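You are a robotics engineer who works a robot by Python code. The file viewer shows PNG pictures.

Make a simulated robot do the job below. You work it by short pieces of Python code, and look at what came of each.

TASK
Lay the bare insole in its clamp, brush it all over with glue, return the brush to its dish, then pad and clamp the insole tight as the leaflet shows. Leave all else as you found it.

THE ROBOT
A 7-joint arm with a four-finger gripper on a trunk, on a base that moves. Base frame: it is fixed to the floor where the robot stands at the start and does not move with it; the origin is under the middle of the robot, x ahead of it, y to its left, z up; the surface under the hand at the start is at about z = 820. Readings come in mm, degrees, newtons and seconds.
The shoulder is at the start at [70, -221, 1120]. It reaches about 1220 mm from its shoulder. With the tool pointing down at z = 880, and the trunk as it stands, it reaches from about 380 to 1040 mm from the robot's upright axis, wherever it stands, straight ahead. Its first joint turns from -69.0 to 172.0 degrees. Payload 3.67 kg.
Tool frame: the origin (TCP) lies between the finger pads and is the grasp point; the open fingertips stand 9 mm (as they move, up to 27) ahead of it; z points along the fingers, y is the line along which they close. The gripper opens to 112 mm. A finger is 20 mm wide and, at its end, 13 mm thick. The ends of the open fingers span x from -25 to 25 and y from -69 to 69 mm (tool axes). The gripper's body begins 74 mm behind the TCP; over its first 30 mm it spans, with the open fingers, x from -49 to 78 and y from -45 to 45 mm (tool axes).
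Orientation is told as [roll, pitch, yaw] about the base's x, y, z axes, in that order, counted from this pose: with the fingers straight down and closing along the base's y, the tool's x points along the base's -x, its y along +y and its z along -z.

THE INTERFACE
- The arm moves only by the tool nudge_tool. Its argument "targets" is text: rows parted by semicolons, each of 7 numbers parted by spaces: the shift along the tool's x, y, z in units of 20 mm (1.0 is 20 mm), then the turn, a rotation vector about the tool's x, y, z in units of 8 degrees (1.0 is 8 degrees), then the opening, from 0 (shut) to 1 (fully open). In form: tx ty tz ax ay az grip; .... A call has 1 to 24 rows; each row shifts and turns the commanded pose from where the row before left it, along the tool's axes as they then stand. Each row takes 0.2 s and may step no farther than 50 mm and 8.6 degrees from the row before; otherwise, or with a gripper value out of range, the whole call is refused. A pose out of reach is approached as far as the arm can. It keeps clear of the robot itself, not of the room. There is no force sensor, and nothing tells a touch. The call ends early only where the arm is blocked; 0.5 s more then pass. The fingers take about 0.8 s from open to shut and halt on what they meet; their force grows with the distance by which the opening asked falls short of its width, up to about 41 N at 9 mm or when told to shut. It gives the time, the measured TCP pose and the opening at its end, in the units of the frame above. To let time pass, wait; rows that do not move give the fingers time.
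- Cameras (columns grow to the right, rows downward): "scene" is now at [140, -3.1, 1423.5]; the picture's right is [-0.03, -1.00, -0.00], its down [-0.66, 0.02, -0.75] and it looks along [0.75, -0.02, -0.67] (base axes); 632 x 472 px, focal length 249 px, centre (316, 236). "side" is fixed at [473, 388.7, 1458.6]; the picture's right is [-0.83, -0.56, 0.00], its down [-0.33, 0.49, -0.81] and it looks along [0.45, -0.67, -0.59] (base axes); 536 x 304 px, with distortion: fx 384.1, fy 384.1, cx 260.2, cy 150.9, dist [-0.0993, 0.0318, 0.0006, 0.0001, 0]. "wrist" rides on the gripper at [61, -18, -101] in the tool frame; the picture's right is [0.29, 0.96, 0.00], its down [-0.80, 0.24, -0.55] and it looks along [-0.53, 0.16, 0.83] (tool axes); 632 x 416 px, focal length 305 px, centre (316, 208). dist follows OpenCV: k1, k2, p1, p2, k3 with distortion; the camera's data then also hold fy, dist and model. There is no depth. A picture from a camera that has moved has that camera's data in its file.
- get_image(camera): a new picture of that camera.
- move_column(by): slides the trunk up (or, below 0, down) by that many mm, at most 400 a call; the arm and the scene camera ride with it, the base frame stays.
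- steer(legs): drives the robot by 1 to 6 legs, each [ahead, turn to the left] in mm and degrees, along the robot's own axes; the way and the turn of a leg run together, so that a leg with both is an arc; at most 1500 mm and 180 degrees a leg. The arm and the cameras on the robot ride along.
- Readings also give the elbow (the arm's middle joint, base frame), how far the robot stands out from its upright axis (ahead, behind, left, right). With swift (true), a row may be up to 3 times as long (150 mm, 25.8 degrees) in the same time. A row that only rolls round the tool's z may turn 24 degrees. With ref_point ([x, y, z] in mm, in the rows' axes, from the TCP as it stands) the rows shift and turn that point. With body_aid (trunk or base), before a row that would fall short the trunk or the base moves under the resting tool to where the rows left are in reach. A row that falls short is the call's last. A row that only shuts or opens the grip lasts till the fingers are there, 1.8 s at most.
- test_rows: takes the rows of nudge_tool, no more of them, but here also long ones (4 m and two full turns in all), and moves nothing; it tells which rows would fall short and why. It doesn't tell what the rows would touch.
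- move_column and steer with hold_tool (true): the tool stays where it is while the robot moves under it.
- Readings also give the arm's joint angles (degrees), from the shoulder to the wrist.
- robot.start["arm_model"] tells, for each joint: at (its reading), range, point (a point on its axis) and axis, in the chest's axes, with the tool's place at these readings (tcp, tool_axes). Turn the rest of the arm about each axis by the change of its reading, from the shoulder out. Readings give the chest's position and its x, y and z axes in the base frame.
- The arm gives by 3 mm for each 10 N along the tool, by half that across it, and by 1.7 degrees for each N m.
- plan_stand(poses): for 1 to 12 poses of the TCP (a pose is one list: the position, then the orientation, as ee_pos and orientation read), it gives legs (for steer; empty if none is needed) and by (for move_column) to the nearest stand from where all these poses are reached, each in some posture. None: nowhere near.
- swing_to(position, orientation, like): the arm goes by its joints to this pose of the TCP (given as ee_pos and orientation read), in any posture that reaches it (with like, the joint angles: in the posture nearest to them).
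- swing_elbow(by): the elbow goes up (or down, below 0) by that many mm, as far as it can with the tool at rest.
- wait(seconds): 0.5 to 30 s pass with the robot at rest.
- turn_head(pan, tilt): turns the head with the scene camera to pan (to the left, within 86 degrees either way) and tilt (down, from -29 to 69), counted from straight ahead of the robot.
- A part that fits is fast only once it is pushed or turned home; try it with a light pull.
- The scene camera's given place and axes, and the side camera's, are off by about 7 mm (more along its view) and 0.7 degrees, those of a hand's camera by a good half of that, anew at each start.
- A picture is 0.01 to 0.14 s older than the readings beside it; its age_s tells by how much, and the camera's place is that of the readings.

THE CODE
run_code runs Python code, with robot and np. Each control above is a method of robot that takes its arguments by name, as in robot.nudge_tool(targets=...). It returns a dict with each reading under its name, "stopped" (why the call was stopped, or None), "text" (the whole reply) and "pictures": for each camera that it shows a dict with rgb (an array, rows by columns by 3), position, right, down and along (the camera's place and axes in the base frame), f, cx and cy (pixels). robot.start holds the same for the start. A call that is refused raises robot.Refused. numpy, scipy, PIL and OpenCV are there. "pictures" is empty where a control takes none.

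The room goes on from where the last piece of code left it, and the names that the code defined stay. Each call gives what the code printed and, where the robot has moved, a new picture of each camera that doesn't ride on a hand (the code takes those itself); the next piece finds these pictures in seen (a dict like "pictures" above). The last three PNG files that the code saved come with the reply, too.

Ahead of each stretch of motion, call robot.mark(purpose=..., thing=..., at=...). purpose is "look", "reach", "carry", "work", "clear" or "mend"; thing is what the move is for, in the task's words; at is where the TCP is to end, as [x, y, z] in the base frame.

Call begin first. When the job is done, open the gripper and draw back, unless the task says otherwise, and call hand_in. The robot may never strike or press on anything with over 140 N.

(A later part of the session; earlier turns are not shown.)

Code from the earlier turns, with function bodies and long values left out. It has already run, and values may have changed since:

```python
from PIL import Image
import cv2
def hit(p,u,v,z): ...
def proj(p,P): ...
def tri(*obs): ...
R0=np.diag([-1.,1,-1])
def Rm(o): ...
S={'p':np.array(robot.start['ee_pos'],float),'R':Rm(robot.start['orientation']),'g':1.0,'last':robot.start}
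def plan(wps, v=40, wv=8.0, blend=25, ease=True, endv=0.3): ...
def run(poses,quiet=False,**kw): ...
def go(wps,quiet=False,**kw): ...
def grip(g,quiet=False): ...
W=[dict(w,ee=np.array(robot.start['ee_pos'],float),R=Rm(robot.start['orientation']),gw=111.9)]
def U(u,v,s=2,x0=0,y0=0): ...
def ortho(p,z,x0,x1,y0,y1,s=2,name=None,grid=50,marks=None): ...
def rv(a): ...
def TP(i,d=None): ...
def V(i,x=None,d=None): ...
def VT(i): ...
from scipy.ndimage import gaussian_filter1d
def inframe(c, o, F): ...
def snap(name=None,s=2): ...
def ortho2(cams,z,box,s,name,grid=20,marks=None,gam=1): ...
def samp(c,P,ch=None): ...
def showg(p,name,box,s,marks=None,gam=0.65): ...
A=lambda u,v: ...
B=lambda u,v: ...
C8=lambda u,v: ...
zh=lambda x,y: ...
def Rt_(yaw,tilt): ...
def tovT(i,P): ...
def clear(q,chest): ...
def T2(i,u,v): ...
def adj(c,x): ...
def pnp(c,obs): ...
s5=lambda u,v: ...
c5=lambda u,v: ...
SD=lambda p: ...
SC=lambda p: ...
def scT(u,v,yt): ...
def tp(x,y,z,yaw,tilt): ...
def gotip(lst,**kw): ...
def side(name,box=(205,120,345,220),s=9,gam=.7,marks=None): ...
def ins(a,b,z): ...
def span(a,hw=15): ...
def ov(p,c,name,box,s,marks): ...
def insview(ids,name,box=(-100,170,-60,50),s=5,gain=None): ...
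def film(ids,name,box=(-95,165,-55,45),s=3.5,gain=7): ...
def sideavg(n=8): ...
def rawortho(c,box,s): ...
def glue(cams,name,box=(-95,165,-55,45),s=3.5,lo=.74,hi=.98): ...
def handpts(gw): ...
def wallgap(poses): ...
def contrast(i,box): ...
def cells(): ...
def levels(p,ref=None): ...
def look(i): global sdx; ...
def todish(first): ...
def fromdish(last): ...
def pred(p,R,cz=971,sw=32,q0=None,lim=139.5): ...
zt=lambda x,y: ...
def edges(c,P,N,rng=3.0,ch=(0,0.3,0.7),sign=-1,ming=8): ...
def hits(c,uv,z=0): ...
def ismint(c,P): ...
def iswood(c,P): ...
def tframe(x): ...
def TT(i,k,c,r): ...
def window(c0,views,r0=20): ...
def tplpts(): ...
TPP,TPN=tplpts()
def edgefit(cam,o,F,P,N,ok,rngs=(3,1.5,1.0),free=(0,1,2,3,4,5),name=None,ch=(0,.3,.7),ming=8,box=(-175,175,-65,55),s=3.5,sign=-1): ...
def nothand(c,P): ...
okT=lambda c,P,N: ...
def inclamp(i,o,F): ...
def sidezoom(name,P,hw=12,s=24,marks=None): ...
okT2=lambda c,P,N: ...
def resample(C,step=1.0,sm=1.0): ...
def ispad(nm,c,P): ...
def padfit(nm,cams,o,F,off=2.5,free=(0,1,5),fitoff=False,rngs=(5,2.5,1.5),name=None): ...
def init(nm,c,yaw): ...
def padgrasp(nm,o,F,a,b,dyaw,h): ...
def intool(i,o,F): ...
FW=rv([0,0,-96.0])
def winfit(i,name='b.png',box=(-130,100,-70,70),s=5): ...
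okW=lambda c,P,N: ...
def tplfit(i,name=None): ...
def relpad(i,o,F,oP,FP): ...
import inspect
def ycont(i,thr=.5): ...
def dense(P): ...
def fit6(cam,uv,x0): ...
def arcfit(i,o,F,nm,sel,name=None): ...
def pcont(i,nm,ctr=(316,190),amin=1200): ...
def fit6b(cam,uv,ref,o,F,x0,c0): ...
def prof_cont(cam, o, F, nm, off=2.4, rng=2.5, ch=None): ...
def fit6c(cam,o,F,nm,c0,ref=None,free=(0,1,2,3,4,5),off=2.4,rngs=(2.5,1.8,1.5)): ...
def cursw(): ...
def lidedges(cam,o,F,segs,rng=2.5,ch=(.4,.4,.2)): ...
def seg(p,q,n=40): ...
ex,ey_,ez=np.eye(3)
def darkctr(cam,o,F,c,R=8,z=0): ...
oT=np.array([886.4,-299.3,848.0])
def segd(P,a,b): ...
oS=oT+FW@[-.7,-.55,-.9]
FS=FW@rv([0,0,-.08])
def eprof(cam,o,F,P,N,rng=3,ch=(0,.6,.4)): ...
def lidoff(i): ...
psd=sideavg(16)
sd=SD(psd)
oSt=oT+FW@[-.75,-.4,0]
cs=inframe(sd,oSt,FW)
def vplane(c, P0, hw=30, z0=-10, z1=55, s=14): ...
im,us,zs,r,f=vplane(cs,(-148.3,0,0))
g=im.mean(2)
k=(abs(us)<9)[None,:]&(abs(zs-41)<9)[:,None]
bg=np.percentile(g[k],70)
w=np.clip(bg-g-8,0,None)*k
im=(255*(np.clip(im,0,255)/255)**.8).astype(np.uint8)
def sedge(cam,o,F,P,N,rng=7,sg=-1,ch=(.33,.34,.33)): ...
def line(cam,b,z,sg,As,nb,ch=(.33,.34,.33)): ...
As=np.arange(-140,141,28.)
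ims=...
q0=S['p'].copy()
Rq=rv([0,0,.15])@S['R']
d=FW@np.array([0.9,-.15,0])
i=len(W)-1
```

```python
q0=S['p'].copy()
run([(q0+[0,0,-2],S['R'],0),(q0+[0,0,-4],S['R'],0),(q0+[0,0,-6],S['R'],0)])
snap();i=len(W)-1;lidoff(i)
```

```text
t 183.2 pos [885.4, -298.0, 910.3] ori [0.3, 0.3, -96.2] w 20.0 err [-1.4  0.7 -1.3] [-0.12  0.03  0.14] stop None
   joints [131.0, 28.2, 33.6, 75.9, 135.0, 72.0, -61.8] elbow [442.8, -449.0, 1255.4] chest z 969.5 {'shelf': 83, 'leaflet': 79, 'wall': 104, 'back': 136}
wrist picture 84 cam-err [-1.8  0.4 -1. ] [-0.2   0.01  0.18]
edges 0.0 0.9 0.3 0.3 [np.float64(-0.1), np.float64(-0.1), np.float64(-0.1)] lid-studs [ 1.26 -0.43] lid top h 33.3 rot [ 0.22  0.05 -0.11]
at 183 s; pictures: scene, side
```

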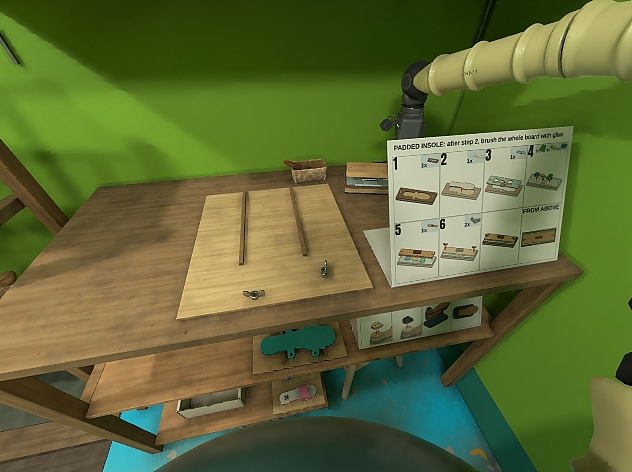

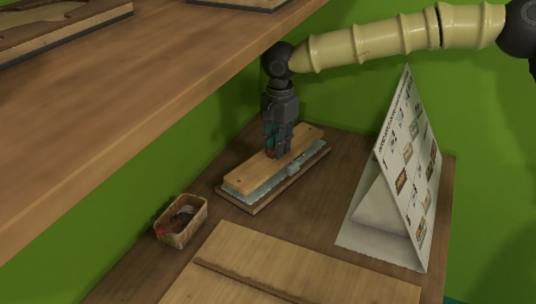

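```python
q0=S['p'].copy()
go([(q0+[0,0,-18.5],None,None)],v=6)
snap('a.png');i=len(W)-1;lidoff(i)
sidezoom('c.png',oS+FS@[0,0,20],hw=65,s=8)
```

```text
t 184.4 pos [886.3, -297.8, 894.5] ori [0.2, 0.3, -96.2] w 20.0 err [-0.5  0.9  1.4] [-0.11  0.13  0.14] stop None
   joints [130.0, 28.2, 33.5, 76.3, 134.6, 71.0, -61.5] elbow [447.7, -451.5, 1242.6] chest z 969.6 {'shelf': 93, 'leaflet': 68, 'wall': 103, 'back': 135}
wrist picture 85 cam-err [-1.9  0.7  2. ] [-0.17  0.3  -0.02]
edges 0.3 0.8 0.3 0.3 [np.float64(0.0), np.float64(0.0), np.float64(0.0)] lid-studs [ 0.75 -0.17] lid top h 17.7 rot [ 0.03  0.06 -0.21]
at 184 s; pictures: scene, side, a.png, c.png
```

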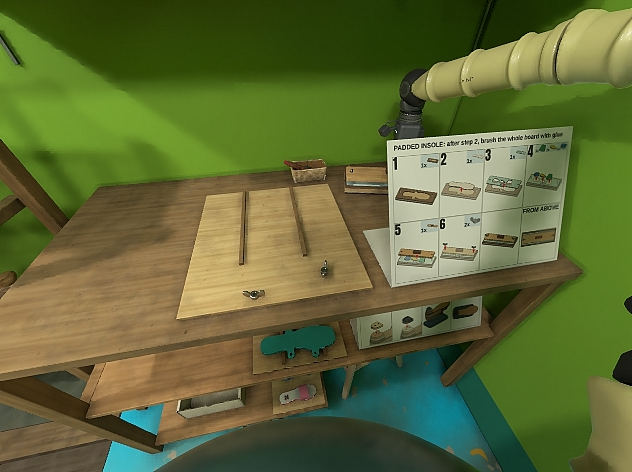

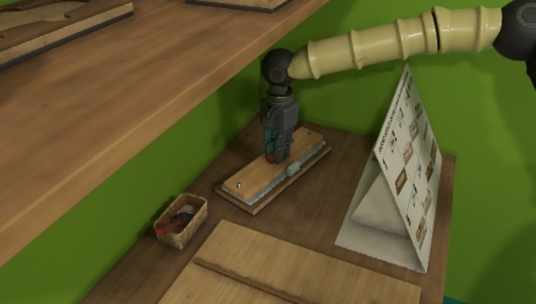

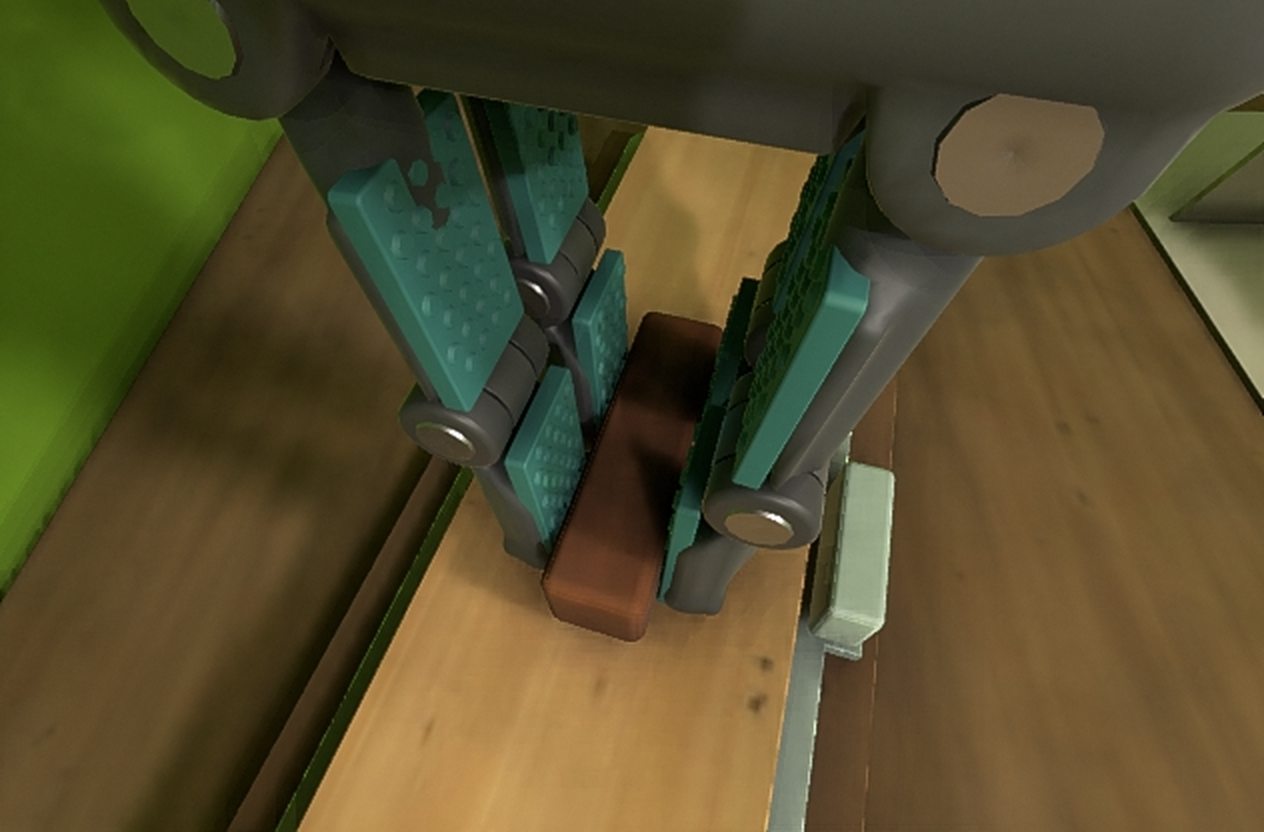

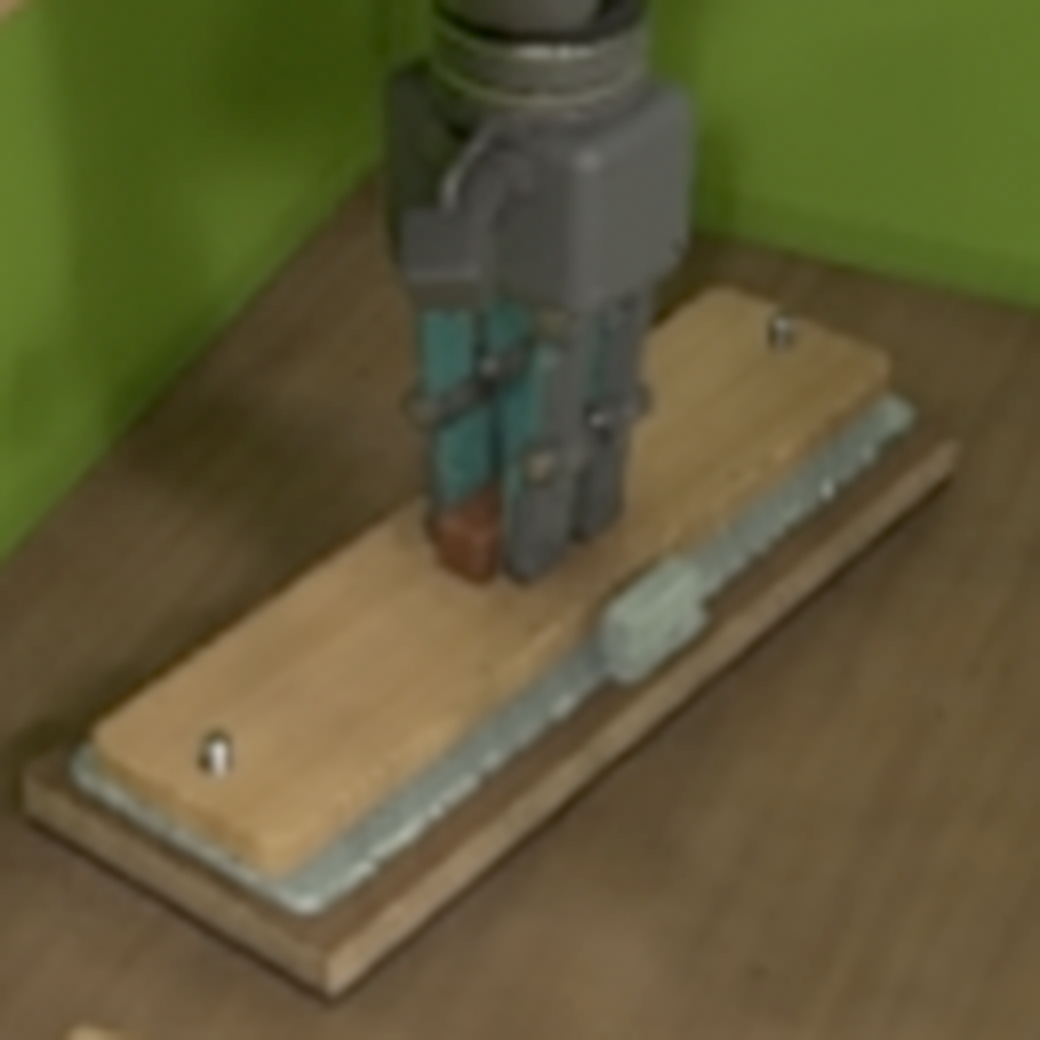

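```python
def crop(i,box,s,gam=.7,grid=10):
    im=np.array(Image.fromarray(np.ascontiguousarray(W[i]['rgb'][::-1,::-1])).crop(box).resize(((box[2]-box[0])*s,(box[3]-box[1])*s),Image.BICUBIC));im=(255*(im/255.)**gam).astype(np.uint8)
    if grid:
        for u in range(int(np.ceil(box[0]/grid))*grid,box[2],grid):
            cv2.putText(im,str(u),((u-box[0])*s,12),0,.4,(255,255,0),1)
            for v in range(int(np.ceil(box[1]/grid))*grid,box[3],grid): cv2.drawMarker(im,((u-box[0])*s,(v-box[1])*s),(0,255,255),cv2.MARKER_CROSS,5,1)
        for v in range(int(np.ceil(box[1]/grid))*grid,box[3],grid): cv2.putText(im,str(v),(0,(v-box[1])*s),0,.4,(255,255,0),1)
    return im
Image.fromarray(crop(68,(365,130,440,200),14)).save('a.png')
Image.fromarray(crop(69,(370,88,450,163),13)).save('b.png')
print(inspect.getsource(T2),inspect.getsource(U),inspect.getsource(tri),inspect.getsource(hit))
for i in (0,1,50,51,68,69,70):
    v=V(i);print(i,v['position'].round(),[ (np.array([632,416])-proj(v,np.array(P,float))).round() for P in((507,-35,838),(455,122,838))])
```

```text
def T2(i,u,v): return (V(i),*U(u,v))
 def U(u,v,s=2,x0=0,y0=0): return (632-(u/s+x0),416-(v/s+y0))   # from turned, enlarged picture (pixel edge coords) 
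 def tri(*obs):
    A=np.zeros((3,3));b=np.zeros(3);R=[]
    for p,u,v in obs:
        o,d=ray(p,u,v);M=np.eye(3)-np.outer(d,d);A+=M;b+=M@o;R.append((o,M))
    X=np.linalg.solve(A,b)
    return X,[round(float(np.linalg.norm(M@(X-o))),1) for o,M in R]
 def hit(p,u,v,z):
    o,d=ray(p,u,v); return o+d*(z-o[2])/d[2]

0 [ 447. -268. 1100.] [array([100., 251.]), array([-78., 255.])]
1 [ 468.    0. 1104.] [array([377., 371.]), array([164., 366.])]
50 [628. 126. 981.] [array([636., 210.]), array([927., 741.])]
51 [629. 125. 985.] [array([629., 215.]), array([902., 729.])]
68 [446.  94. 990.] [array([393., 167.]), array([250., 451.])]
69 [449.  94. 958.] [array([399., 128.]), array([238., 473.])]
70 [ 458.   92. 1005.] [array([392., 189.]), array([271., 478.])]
at 184 s; pictures: a.png, b.png
```

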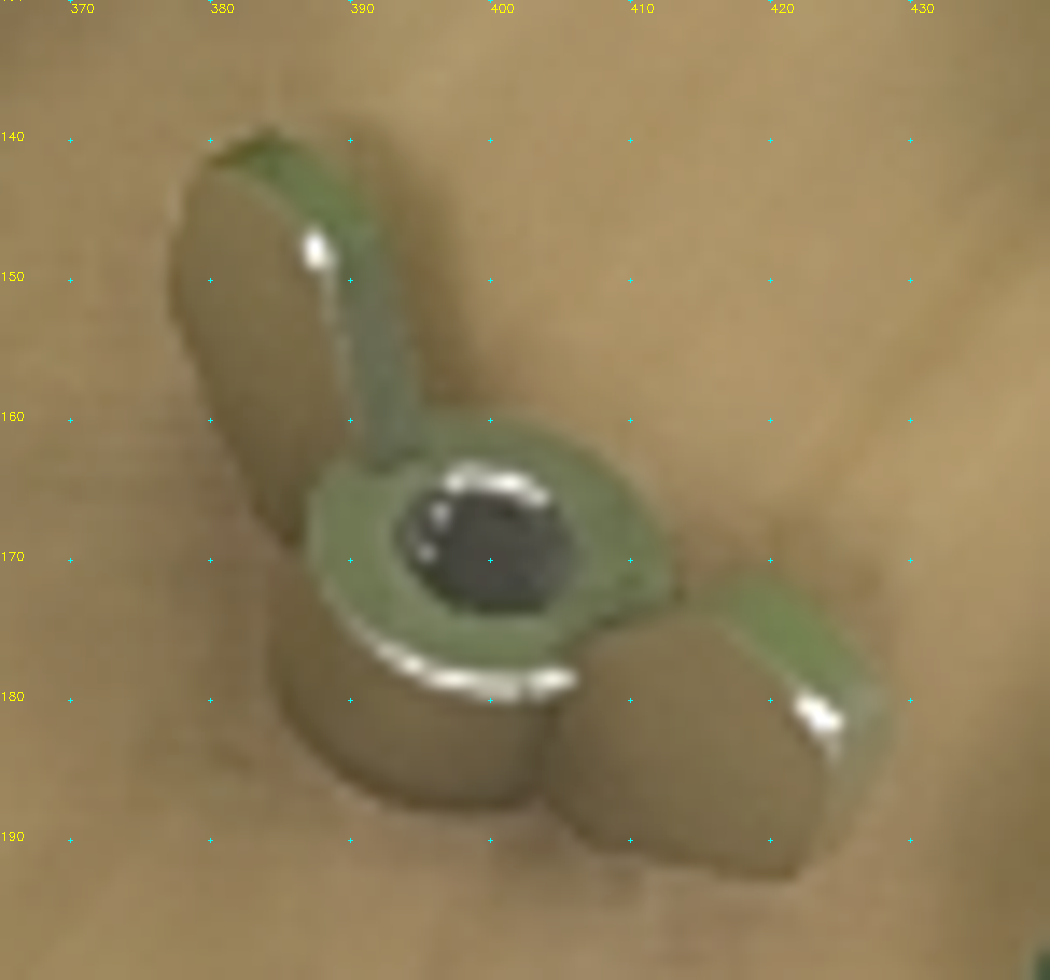

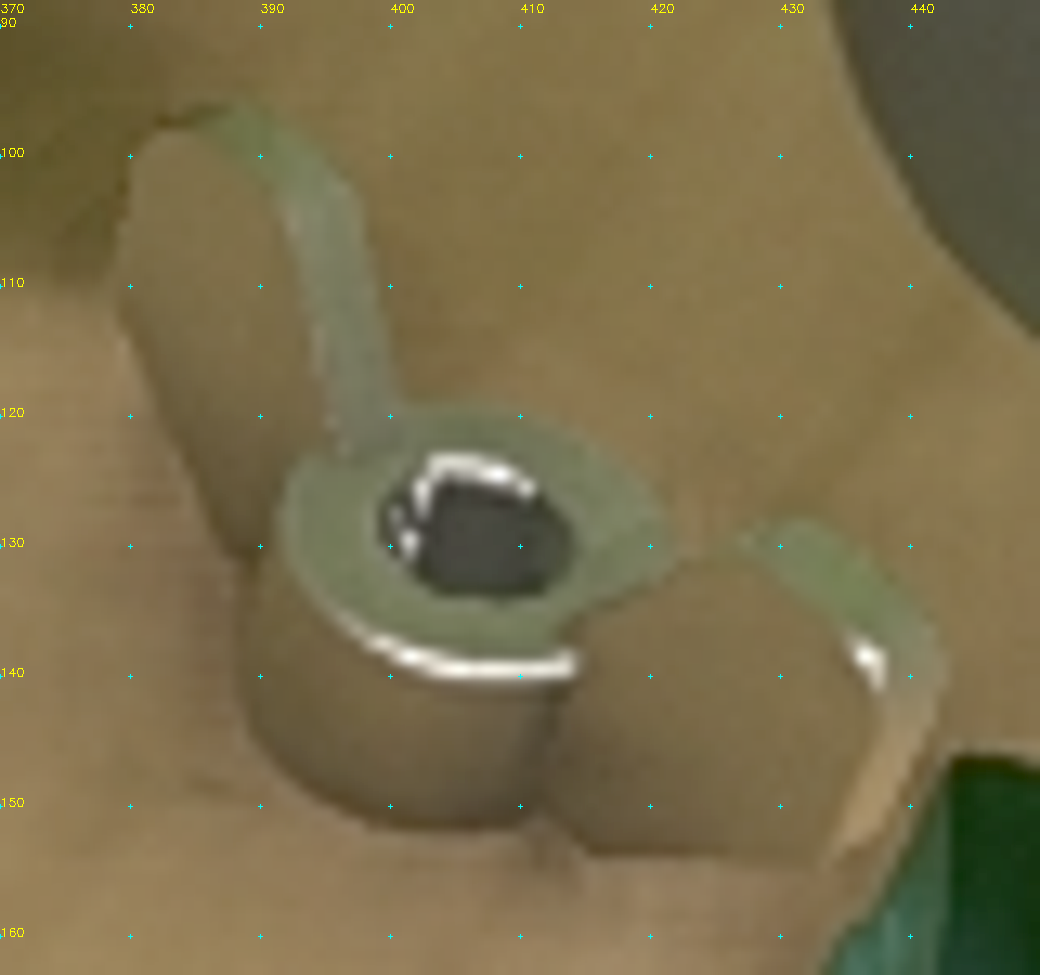

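```python
def TT(i,u,v): return (V(i),632-u,416-v)
Image.fromarray(np.concatenate([crop(1,(350,335,410,405),10),crop(1,(130,335,200,405),10)],1)).save('a.png')
print('hole',tri(TT(68,399.7,168.9),TT(69,406.5,128.7),TT(70,398.6,189.2)))
for z in(837,839,841): print(z,hit(*TT(68,399.7,168.9),z).round(1),hit(*TT(69,406.5,128.7),z).round(1))
ims=[ortho(V(i),z,470,535,-65,-10,7,grid=10) for i in(68,69,1) for z in(839,851)]
im=np.concatenate([np.concatenate(ims[0::2],1),np.concatenate(ims[1::2],1)],0);Image.fromarray((255*(im/255.)**.7).astype(np.uint8)).save('b.png')
sc=robot.get_image(camera='scene')['pictures']['scene']
ims=[ortho(c,z,425,485,90,155,7,grid=10) for c in(V(1),SC(sc)) for z in(839,851)]
im=np.concatenate([np.concatenate(ims[0::2],1),np.concatenate(ims[1::2],1)],0);Image.fromarray((255*(im/255.)**.7).astype(np.uint8)).save('c.png')
```

```text
hole (array([503.16357964, -37.56080807, 838.08193098]), [0.5, 0.3, 0.3])
837 [503.1 -37.9 837. ] [504.  -38.9 837. ]
839 [502.4 -36.2 839. ] [503.1 -36.7 839. ]
841 [501.6 -34.5 841. ] [502.2 -34.5 841. ]
at 184 s; pictures: a.png, b.png, c.png
```

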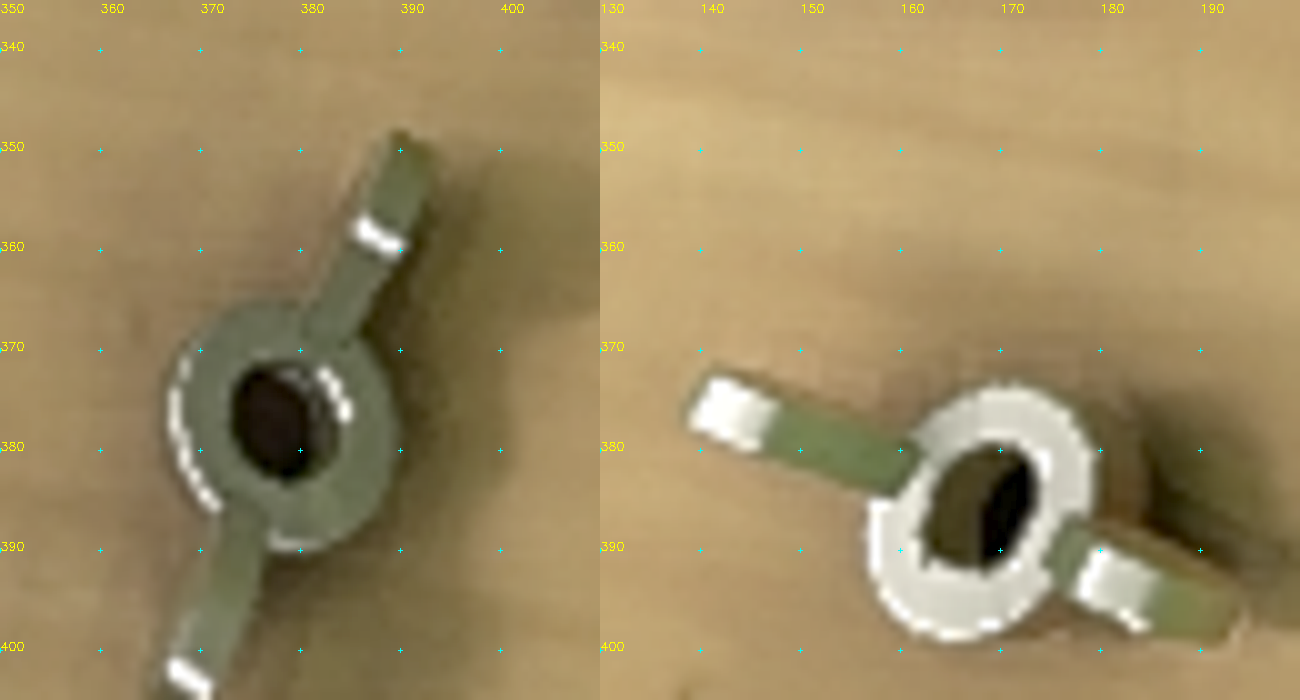

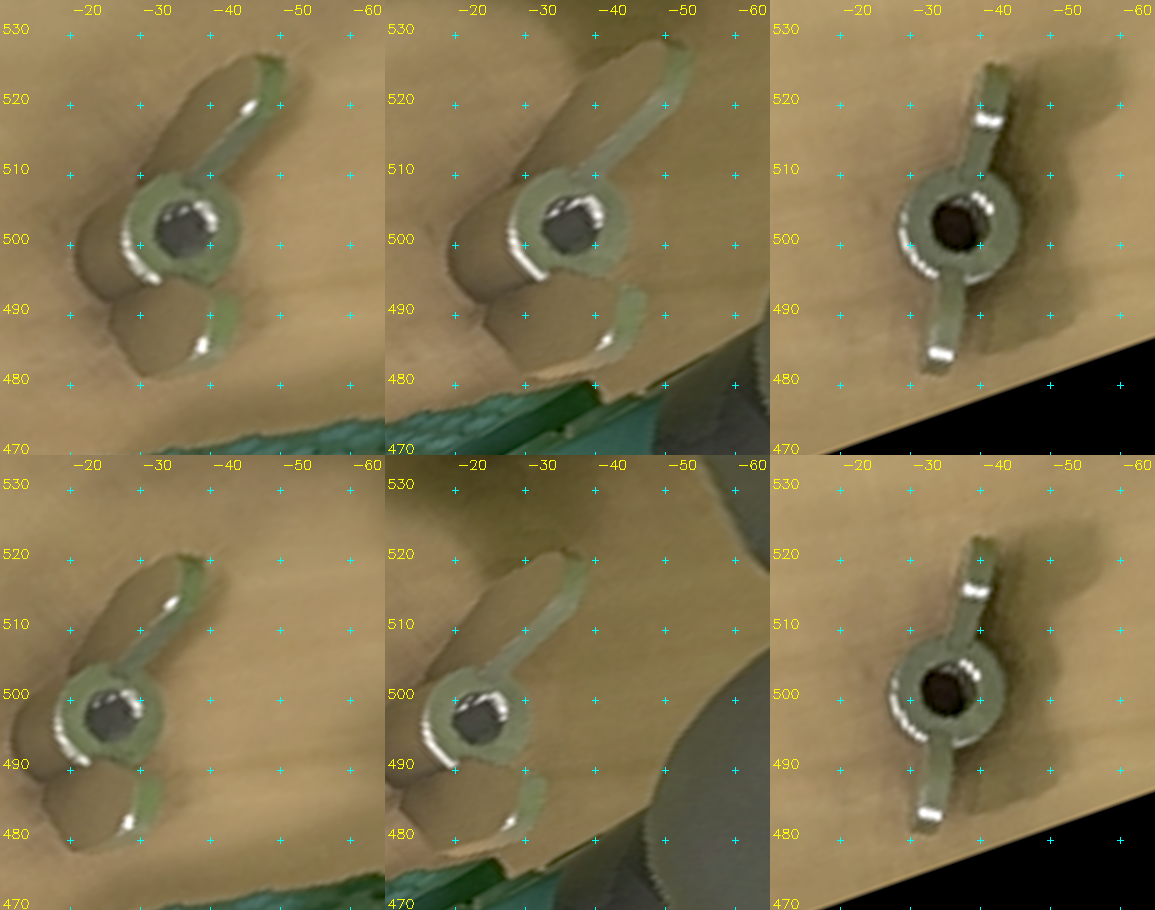

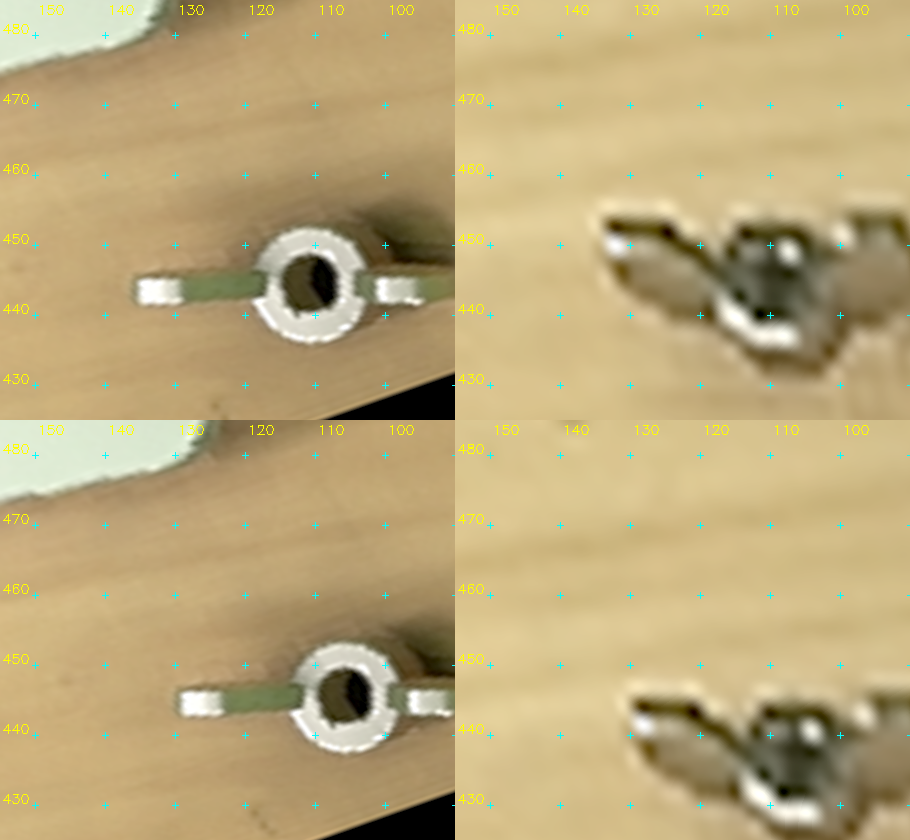

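```python
N1=np.array([502.9,-37.1,827.5]);h1=-9.5
Fv=rv([0,0,h1])@np.array([[0,-1,0],[0,0,1],[1,0,0]],float)  # plane x=up, y=-wing axis, z=side
Fv=rv([0,0,h1])@np.column_stack([ez,ex,ey_]);print(np.linalg.det(Fv))
ims=[ortho(inframe(V(i),N1,Fv),2,-5,30,-28,28,11,grid=5) for i in(68,69)]
Image.fromarray((255*(np.concatenate(ims,1)/255.)**.7).astype(np.uint8)).save('a.png')
SN=oT+FW@[-149,-.4,0];SF=oT+FW@[147.6,-.4,0];print(SN,SF,cursw())
for P in (SN,SF):
    for s_ in(35,45,55,62):
        print(P.round(),pred([P[0],P[1],905],Rm((0,0,-96)),sw=s_))
for P,y in((N1,-9.5),(N1,170.5),((444.3,111),91),((444.3,111),-89)):
    print(y,pred([P[0],P[1],866],Rm((0,0,y)),sw=45))
```

```text
1.0
[ 901.57693227 -151.0744262   848.        ] [ 870.57379006 -446.04962037  848.        ] 43.35752996081557
[ 902. -151.  848.] ([128, 17, 37, 73, 139, 71, -55], 39, {'shelf': 66, 'leaflet': 93, 'wall': 196, 'back': 96})
[ 902. -151.  848.] ([126, 20, 42, 73, 134, 74, -52], 45, {'shelf': 76, 'leaflet': 82, 'wall': 173, 'back': 96})
[ 902. -151.  848.] ([121, 24, 52, 73, 125, 78, -48], 55, {'shelf': 96, 'leaflet': 59, 'wall': 139, 'back': 96})
[ 902. -151.  848.] ([117, 26, 60, 73, 119, 82, -46], 62, {'shelf': 112, 'leaflet': 40, 'wall': 120, 'back': 96})
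[ 871. -446.  848.] ([135, 33, 22, 73, 139, 71, -75], 39, {'shelf': 98, 'leaflet': 67, 'wall': 66, 'back': 172})
[ 871. -446.  848.] ([133, 36, 28, 73, 133, 73, -72], 45, {'shelf': 106, 'leaflet': 59, 'wall': 43, 'back': 172})
[ 871. -446.  848.] ([129, 41, 38, 73, 125, 78, -68], 55, {'shelf': 121, 'leaflet': 42, 'wall': 10, 'back': 172})
[ 871. -446.  848.] ([125, 44, 47, 73, 119, 82, -66], 62, {'shelf': 132, 'leaflet': 29, 'wall': -10, 'back': 172})
-9.5 ([143, 26, 49, 131, 124, 56, -94], 45, {'shelf': 224, 'leaflet': 102, 'wall': 149, 'back': 472})
170.5 ([143, 26, 49, 131, 124, 56, 86], 45, {'shelf': 224, 'leaflet': 102, 'wall': 149, 'back': 472})
91 ([137, 13, 64, 127, 124, 57, 182], 45, {'shelf': 193, 'leaflet': 169, 'wall': 264, 'back': 506})
-89 ([137, 13, 64, 127, 124, 57, 2], 45, {'shelf': 193, 'leaflet': 169, 'wall': 264, 'back': 506})
at 184 s; pictures: a.png
```

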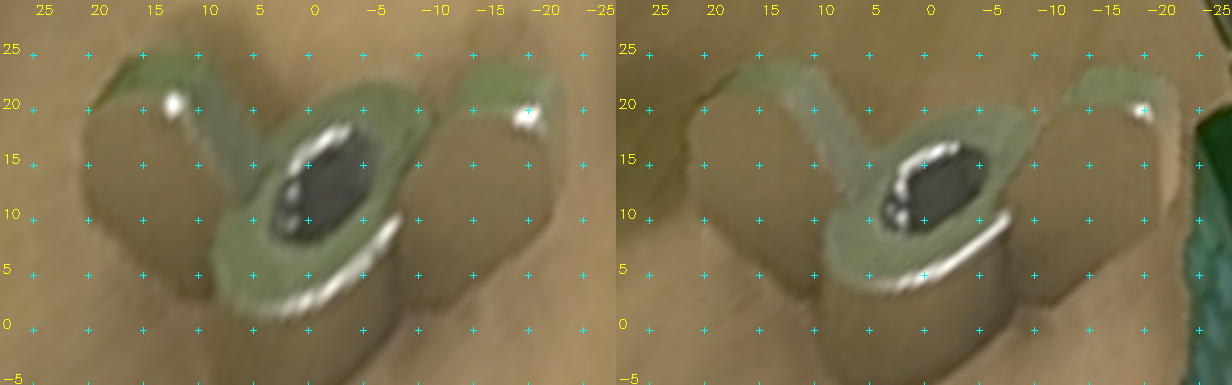

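```python
q0=S['p'].copy()
robot.mark(purpose='clear',thing='clamp lid',at=[q0[0],q0[1],925])
run([(q0+[0,0,2],S['R'],.2),(q0+[0,0,3],S['R'],34/112)],quiet=True)
Rn=Rm((0,0,-9.5));hov=np.array([N1[0]+1.3,N1[1],884.])
wps=[((q0[0],q0[1],920),None,40/112),((862,-255,928),(0,0,-90),44/112),((765,-60,926),(0,0,-55),None),((560,-35,915),(0,0,-16),None),((hov[0]+3,hov[1],900),Rn,None),(hov,Rn,44/112)]
ps=plan(wps,v=44,wv=8,blend=50)
print(len(ps),[min(pred(p,R,sw=60)[2][k] for p,R,g in ps[::2]) for k in('leaflet','wall')],min(pred(p,R,sw=35)[2]['shelf'] for p,R,g in ps[::2]))
robot.mark(purpose='reach',thing='first wing nut',at=[503,-37,867])
run(ps);print(cursw())
snap('a.png');i=len(W)-1
ims=[ortho(V(i),z,475,535,-65,-10,9,grid=10) for z in(837.8,848.3)]
Image.fromarray((255*(np.concatenate(ims,1)/255.)**.7).astype(np.uint8)).save('b.png')
```

```text
15 [49, 50] 63
t 189.3 pos [502.1, -38.2, 883.9] ori [-0.3, 0.1, -9.5] w 43.6 err [-2.1 -1.1 -0.1] [-0.28  0.15  0.  ] stop None
   joints [140.8, 29.5, 54.3, 129.9, 123.1, 61.7, -92.9] elbow [382.6, -452.2, 1318.8] chest z 969.1 {'shelf': 222, 'leaflet': 104, 'wall': 124, 'back': 471}
49.99502974298623
wrist picture 86 cam-err [-1.6 -2.   0.4] [-0.14  0.04  0.1 ]
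at 189 s; pictures: scene, side, a.png, b.png
```

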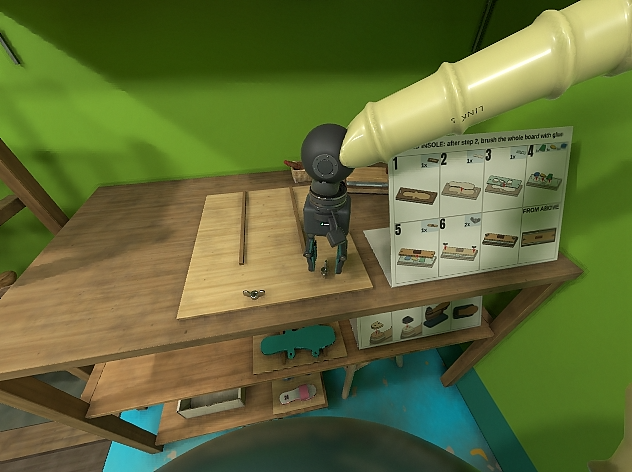

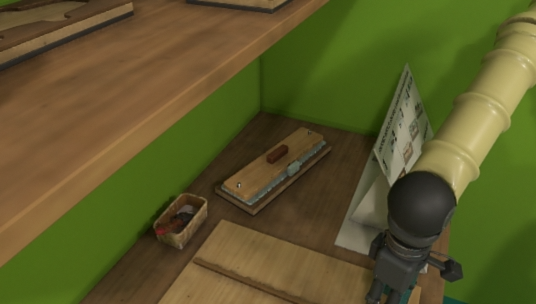

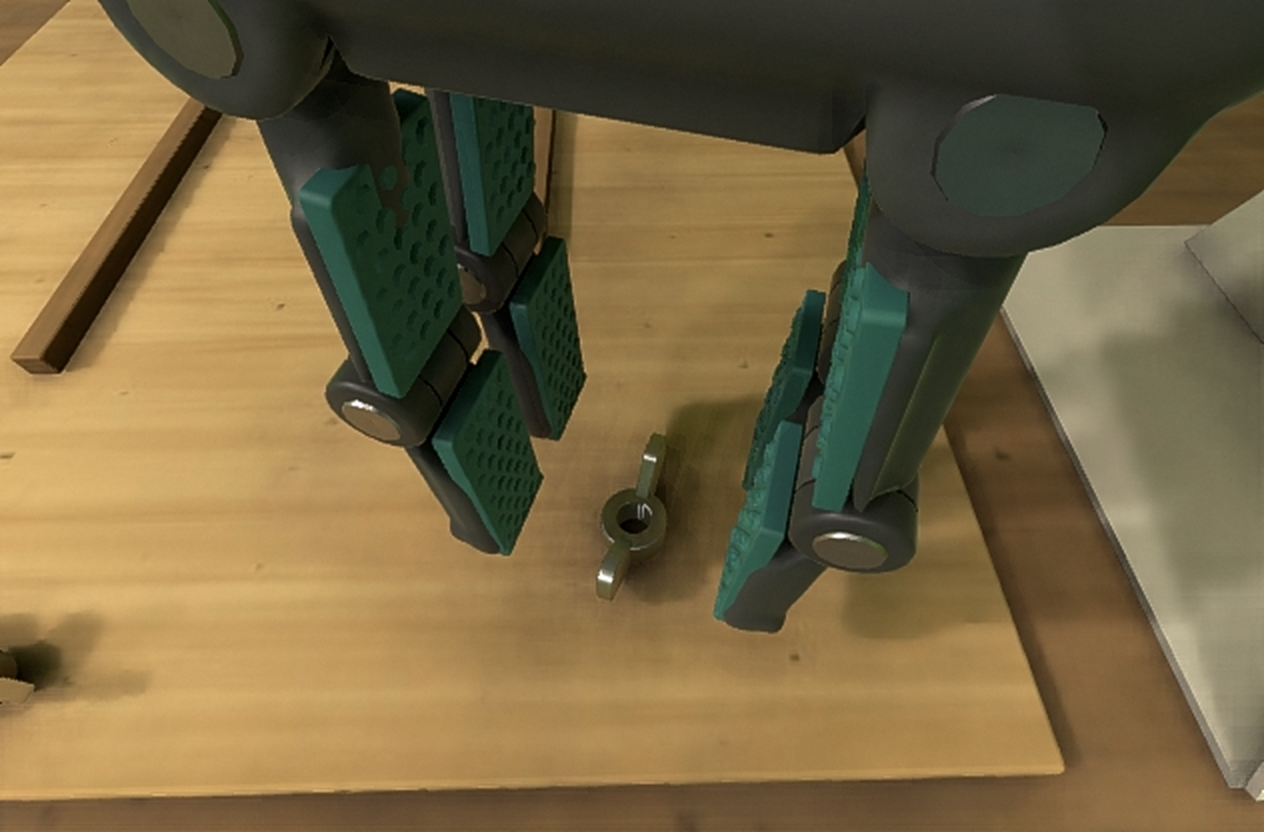

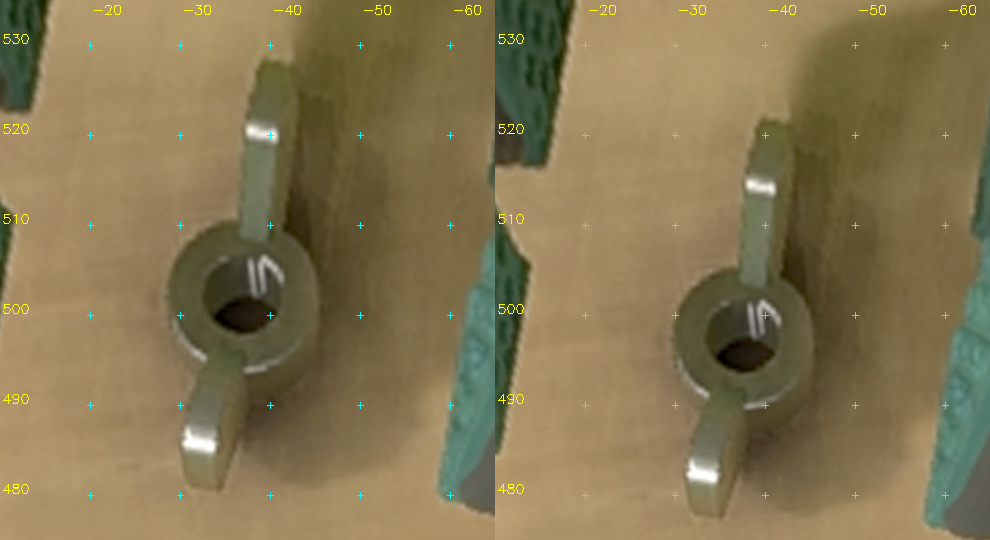

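```python
q=S['p']+[0,1.65,-16.6]
go([(q,None,38/112)],v=8)
snap('a.png');iN=len(W)-1
t,R=TP(iN);print(t)
def toolortho(i,zs,box=(-28,28,-22,22),s=11,gam=.7,marks=None):
    # plane z=const in the tool frame, drawn with the tool's -x up
    ims=[ortho(inframe(VT(i),np.array([0,0,z]),R0),0,*box,s,grid=5,marks=marks) for z in zs];return (255*(np.concatenate(ims,1)/255.)**gam).astype(np.uint8)
Image.fromarray(toolortho(iN,[t[2]-837.8,t[2]-827.3])).save('b.png');print(R0)
```

```text
t 190.4 pos [502.8, -35.8, 867.7] ori [-0.3, 0.1, -9.5] w 38.5 err [-1.4 -0.3  0.3] [-0.28  0.15  0.  ] stop None
   joints [139.6, 28.8, 53.6, 130.5, 121.5, 60.1, -91.8] elbow [391.0, -446.0, 1312.6] chest z 969.1 {'shelf': 224, 'leaflet': 99, 'wall': 128, 'back': 472}
wrist picture 87 cam-err [-1.7 -3.  -0.7] [-0.12  0.08  0.07]
[502.62670851 -37.14077335 867.21566107]
[[-1.  0.  0.]
 [ 0.  1.  0.]
 [ 0.  0. -1.]]
at 190 s; pictures: scene, side, a.png, b.png
```

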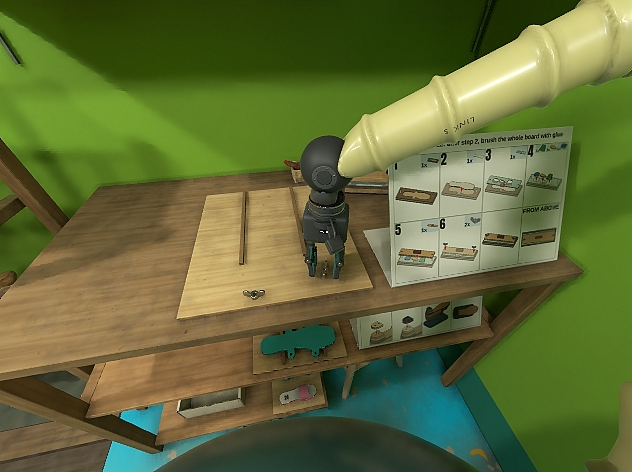

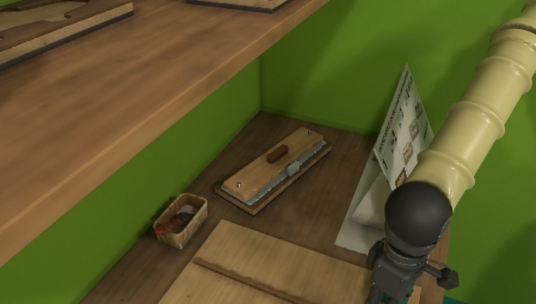

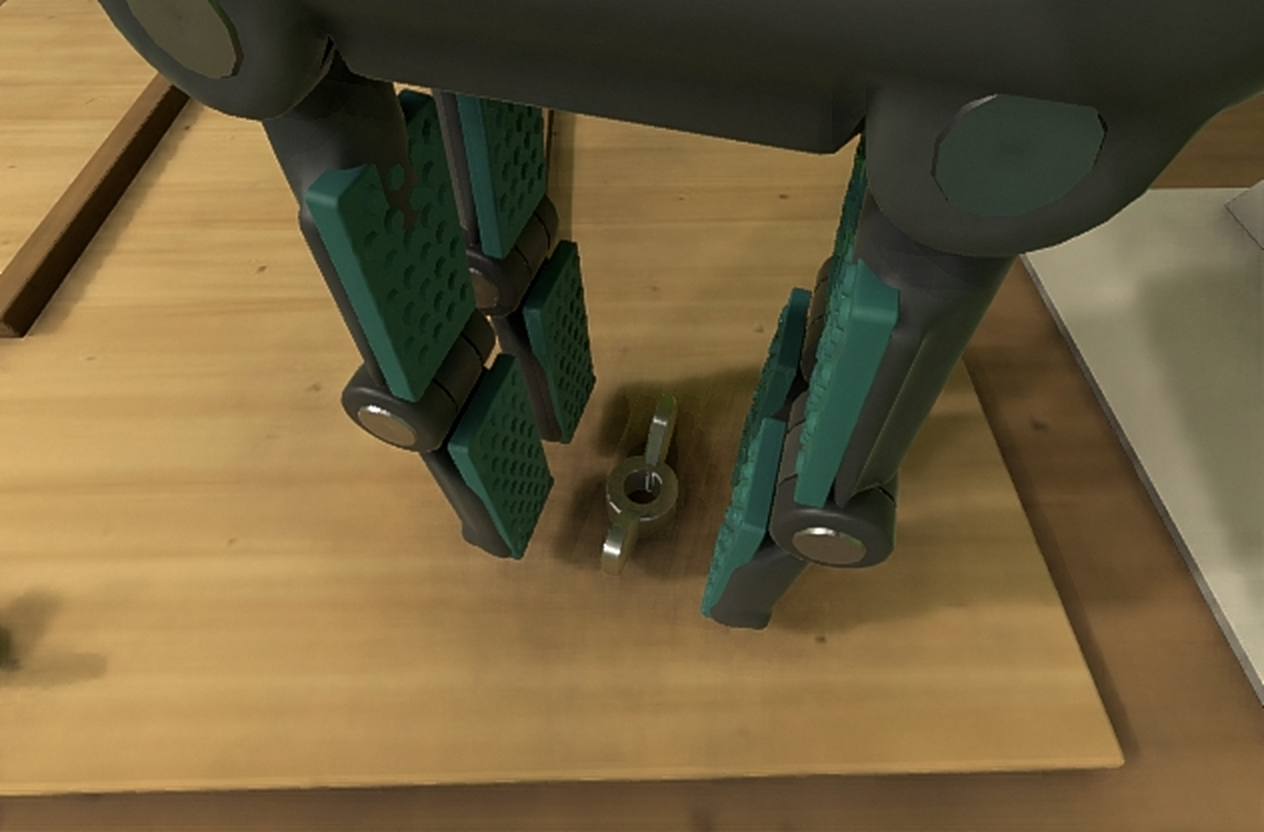

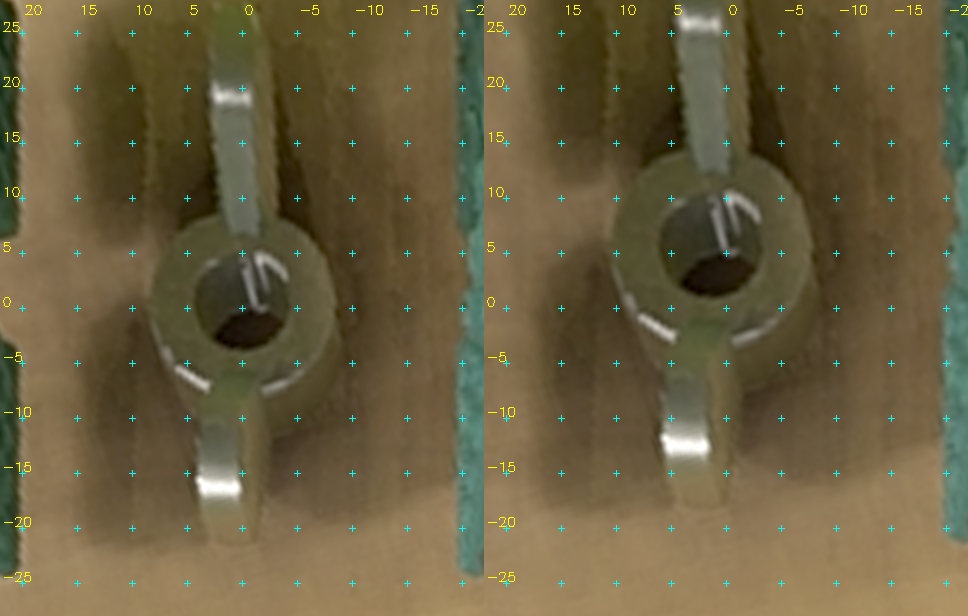

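```python
Rq=rv([0,0,-1.5])@S['R']
run([(S['p'].copy(),Rq,26/112),(S['p'].copy(),Rq,14/112)],quiet=True)
snap();print(toolortho(len(W)-1,[29.4]).shape)
grip(0)
snap('a.png');i=len(W)-1
Image.fromarray(toolortho(i,[29.4,39.9])).save('b.png')
```

```text
wrist picture 88 cam-err [ 0.8 -1.8 -0.2] [-0.1  0.   0.1]
(616, 484, 3)
t 191.7 pos [501.9, -35.1, 867.1] ori [-0.1, 0.2, -10.8] w 3.8 err [-2.3  0.4 -0.3] [-0.06  0.22  0.2 ] stop None
   joints [140.0, 28.4, 53.0, 130.4, 121.8, 59.5, -90.6] elbow [391.6, -443.7, 1315.6] chest z 969.7 {'shelf': 223, 'leaflet': 99, 'wall': 131, 'back': 471}
wrist picture 89 cam-err [-1.7 -0.8  0.2] [-0.01  0.03  0.07]
at 192 s; pictures: scene, side, a.png, b.png
```

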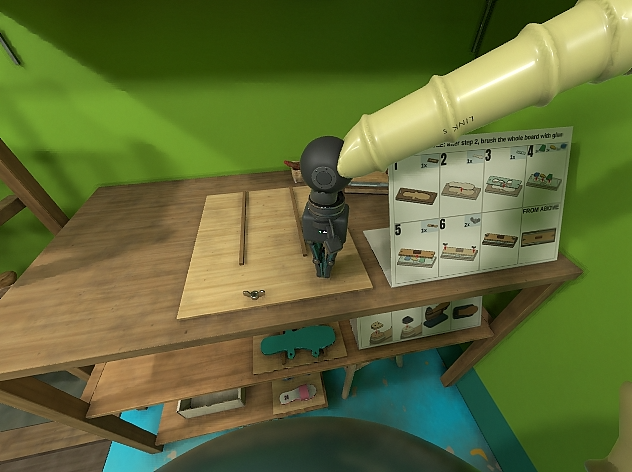

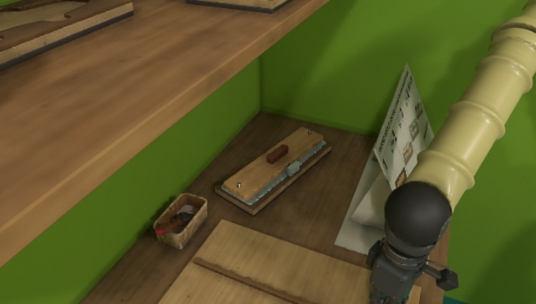

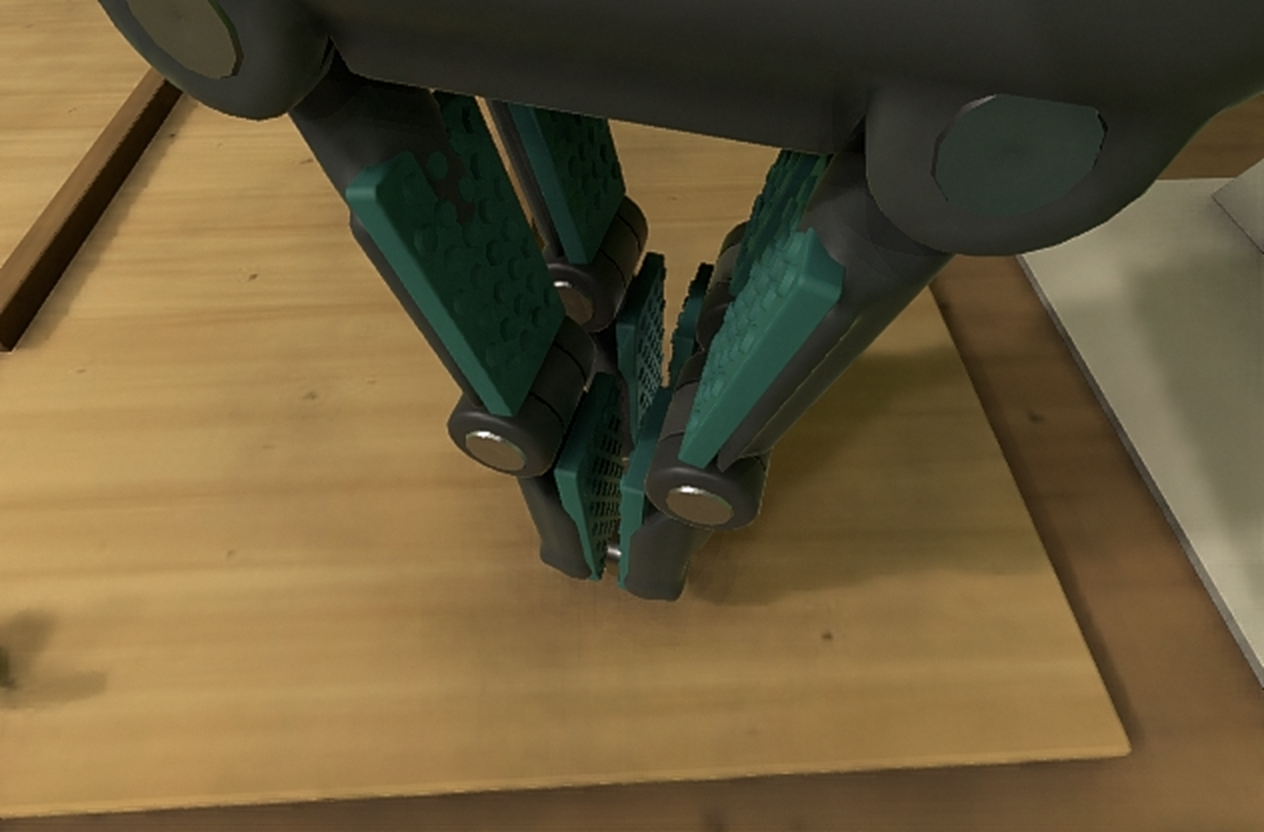

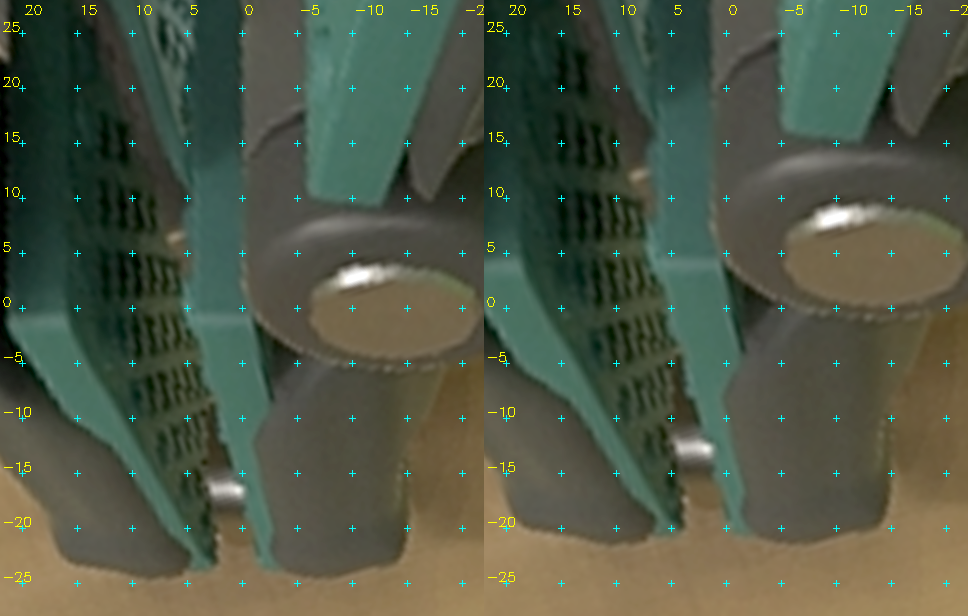

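```python
Rs=Rm((0,0,-20));pre=np.array([SN[0],SN[1],922.])+rv([0,0,-20])@np.array([-3,42,0])
wps=[((S['p'][0],S['p'][1],895),None,None),((560,-38,922),None,None),((780,-62,926),(0,0,-16),None),((895,-85,925),Rs,None),(pre,Rs,None)]
ps=plan(wps,v=42,wv=8,blend=40)
print(len(ps),pre,[min(pred(p,R,sw=60)[2][k] for p,R,g in ps[::2]) for k in('leaflet','wall')],min(pred(p,R,sw=35)[2]['shelf'] for p,R,g in ps[::2]),wallgap(ps).min())
robot.mark(purpose='carry',thing='first wing nut',at=[901.6,-151.1,914])
run(ps);print(cursw())
snap('a.png');iA=len(W)-1
ortho2([inframe(V(iA),oT,FW)],17.5,(-180,-90,-55,55),9,'b.png',grid=10,gam=.8)
ims=[ortho(inframe(V(iA),oT,FW),z,-160,-138,-11,11,20,grid=5) for z in(17.5,27.4)]
Image.fromarray(np.concatenate(ims,1)).save('c.png');print(inframe(V(iA),oT,FW)['position'])
```

```text
13 [ 913.12270043 -110.5812757   922.        ] [50, 88] 52 62.0
t 194.7 pos [912.0, -107.7, 919.3] ori [0.0, 0.3, -19.8] w 3.8 err [-1.1  2.9 -2.7] [0.1  0.28 0.2 ] stop None
   joints [120.8, 19.3, 52.8, 68.7, 127.2, 79.7, -124.1] elbow [508.8, -366.0, 1204.6] chest z 970.0 {'shelf': 83, 'leaflet': 70, 'wall': 176, 'back': 79}
53.32603153801523
wrist picture 90 cam-err [-1.7  0.6 -1.8] [0.27 0.16 0.13]
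[-190.282185    -58.96376294  170.81532488]
at 195 s; pictures: scene, side, a.png, b.png, c.png
```

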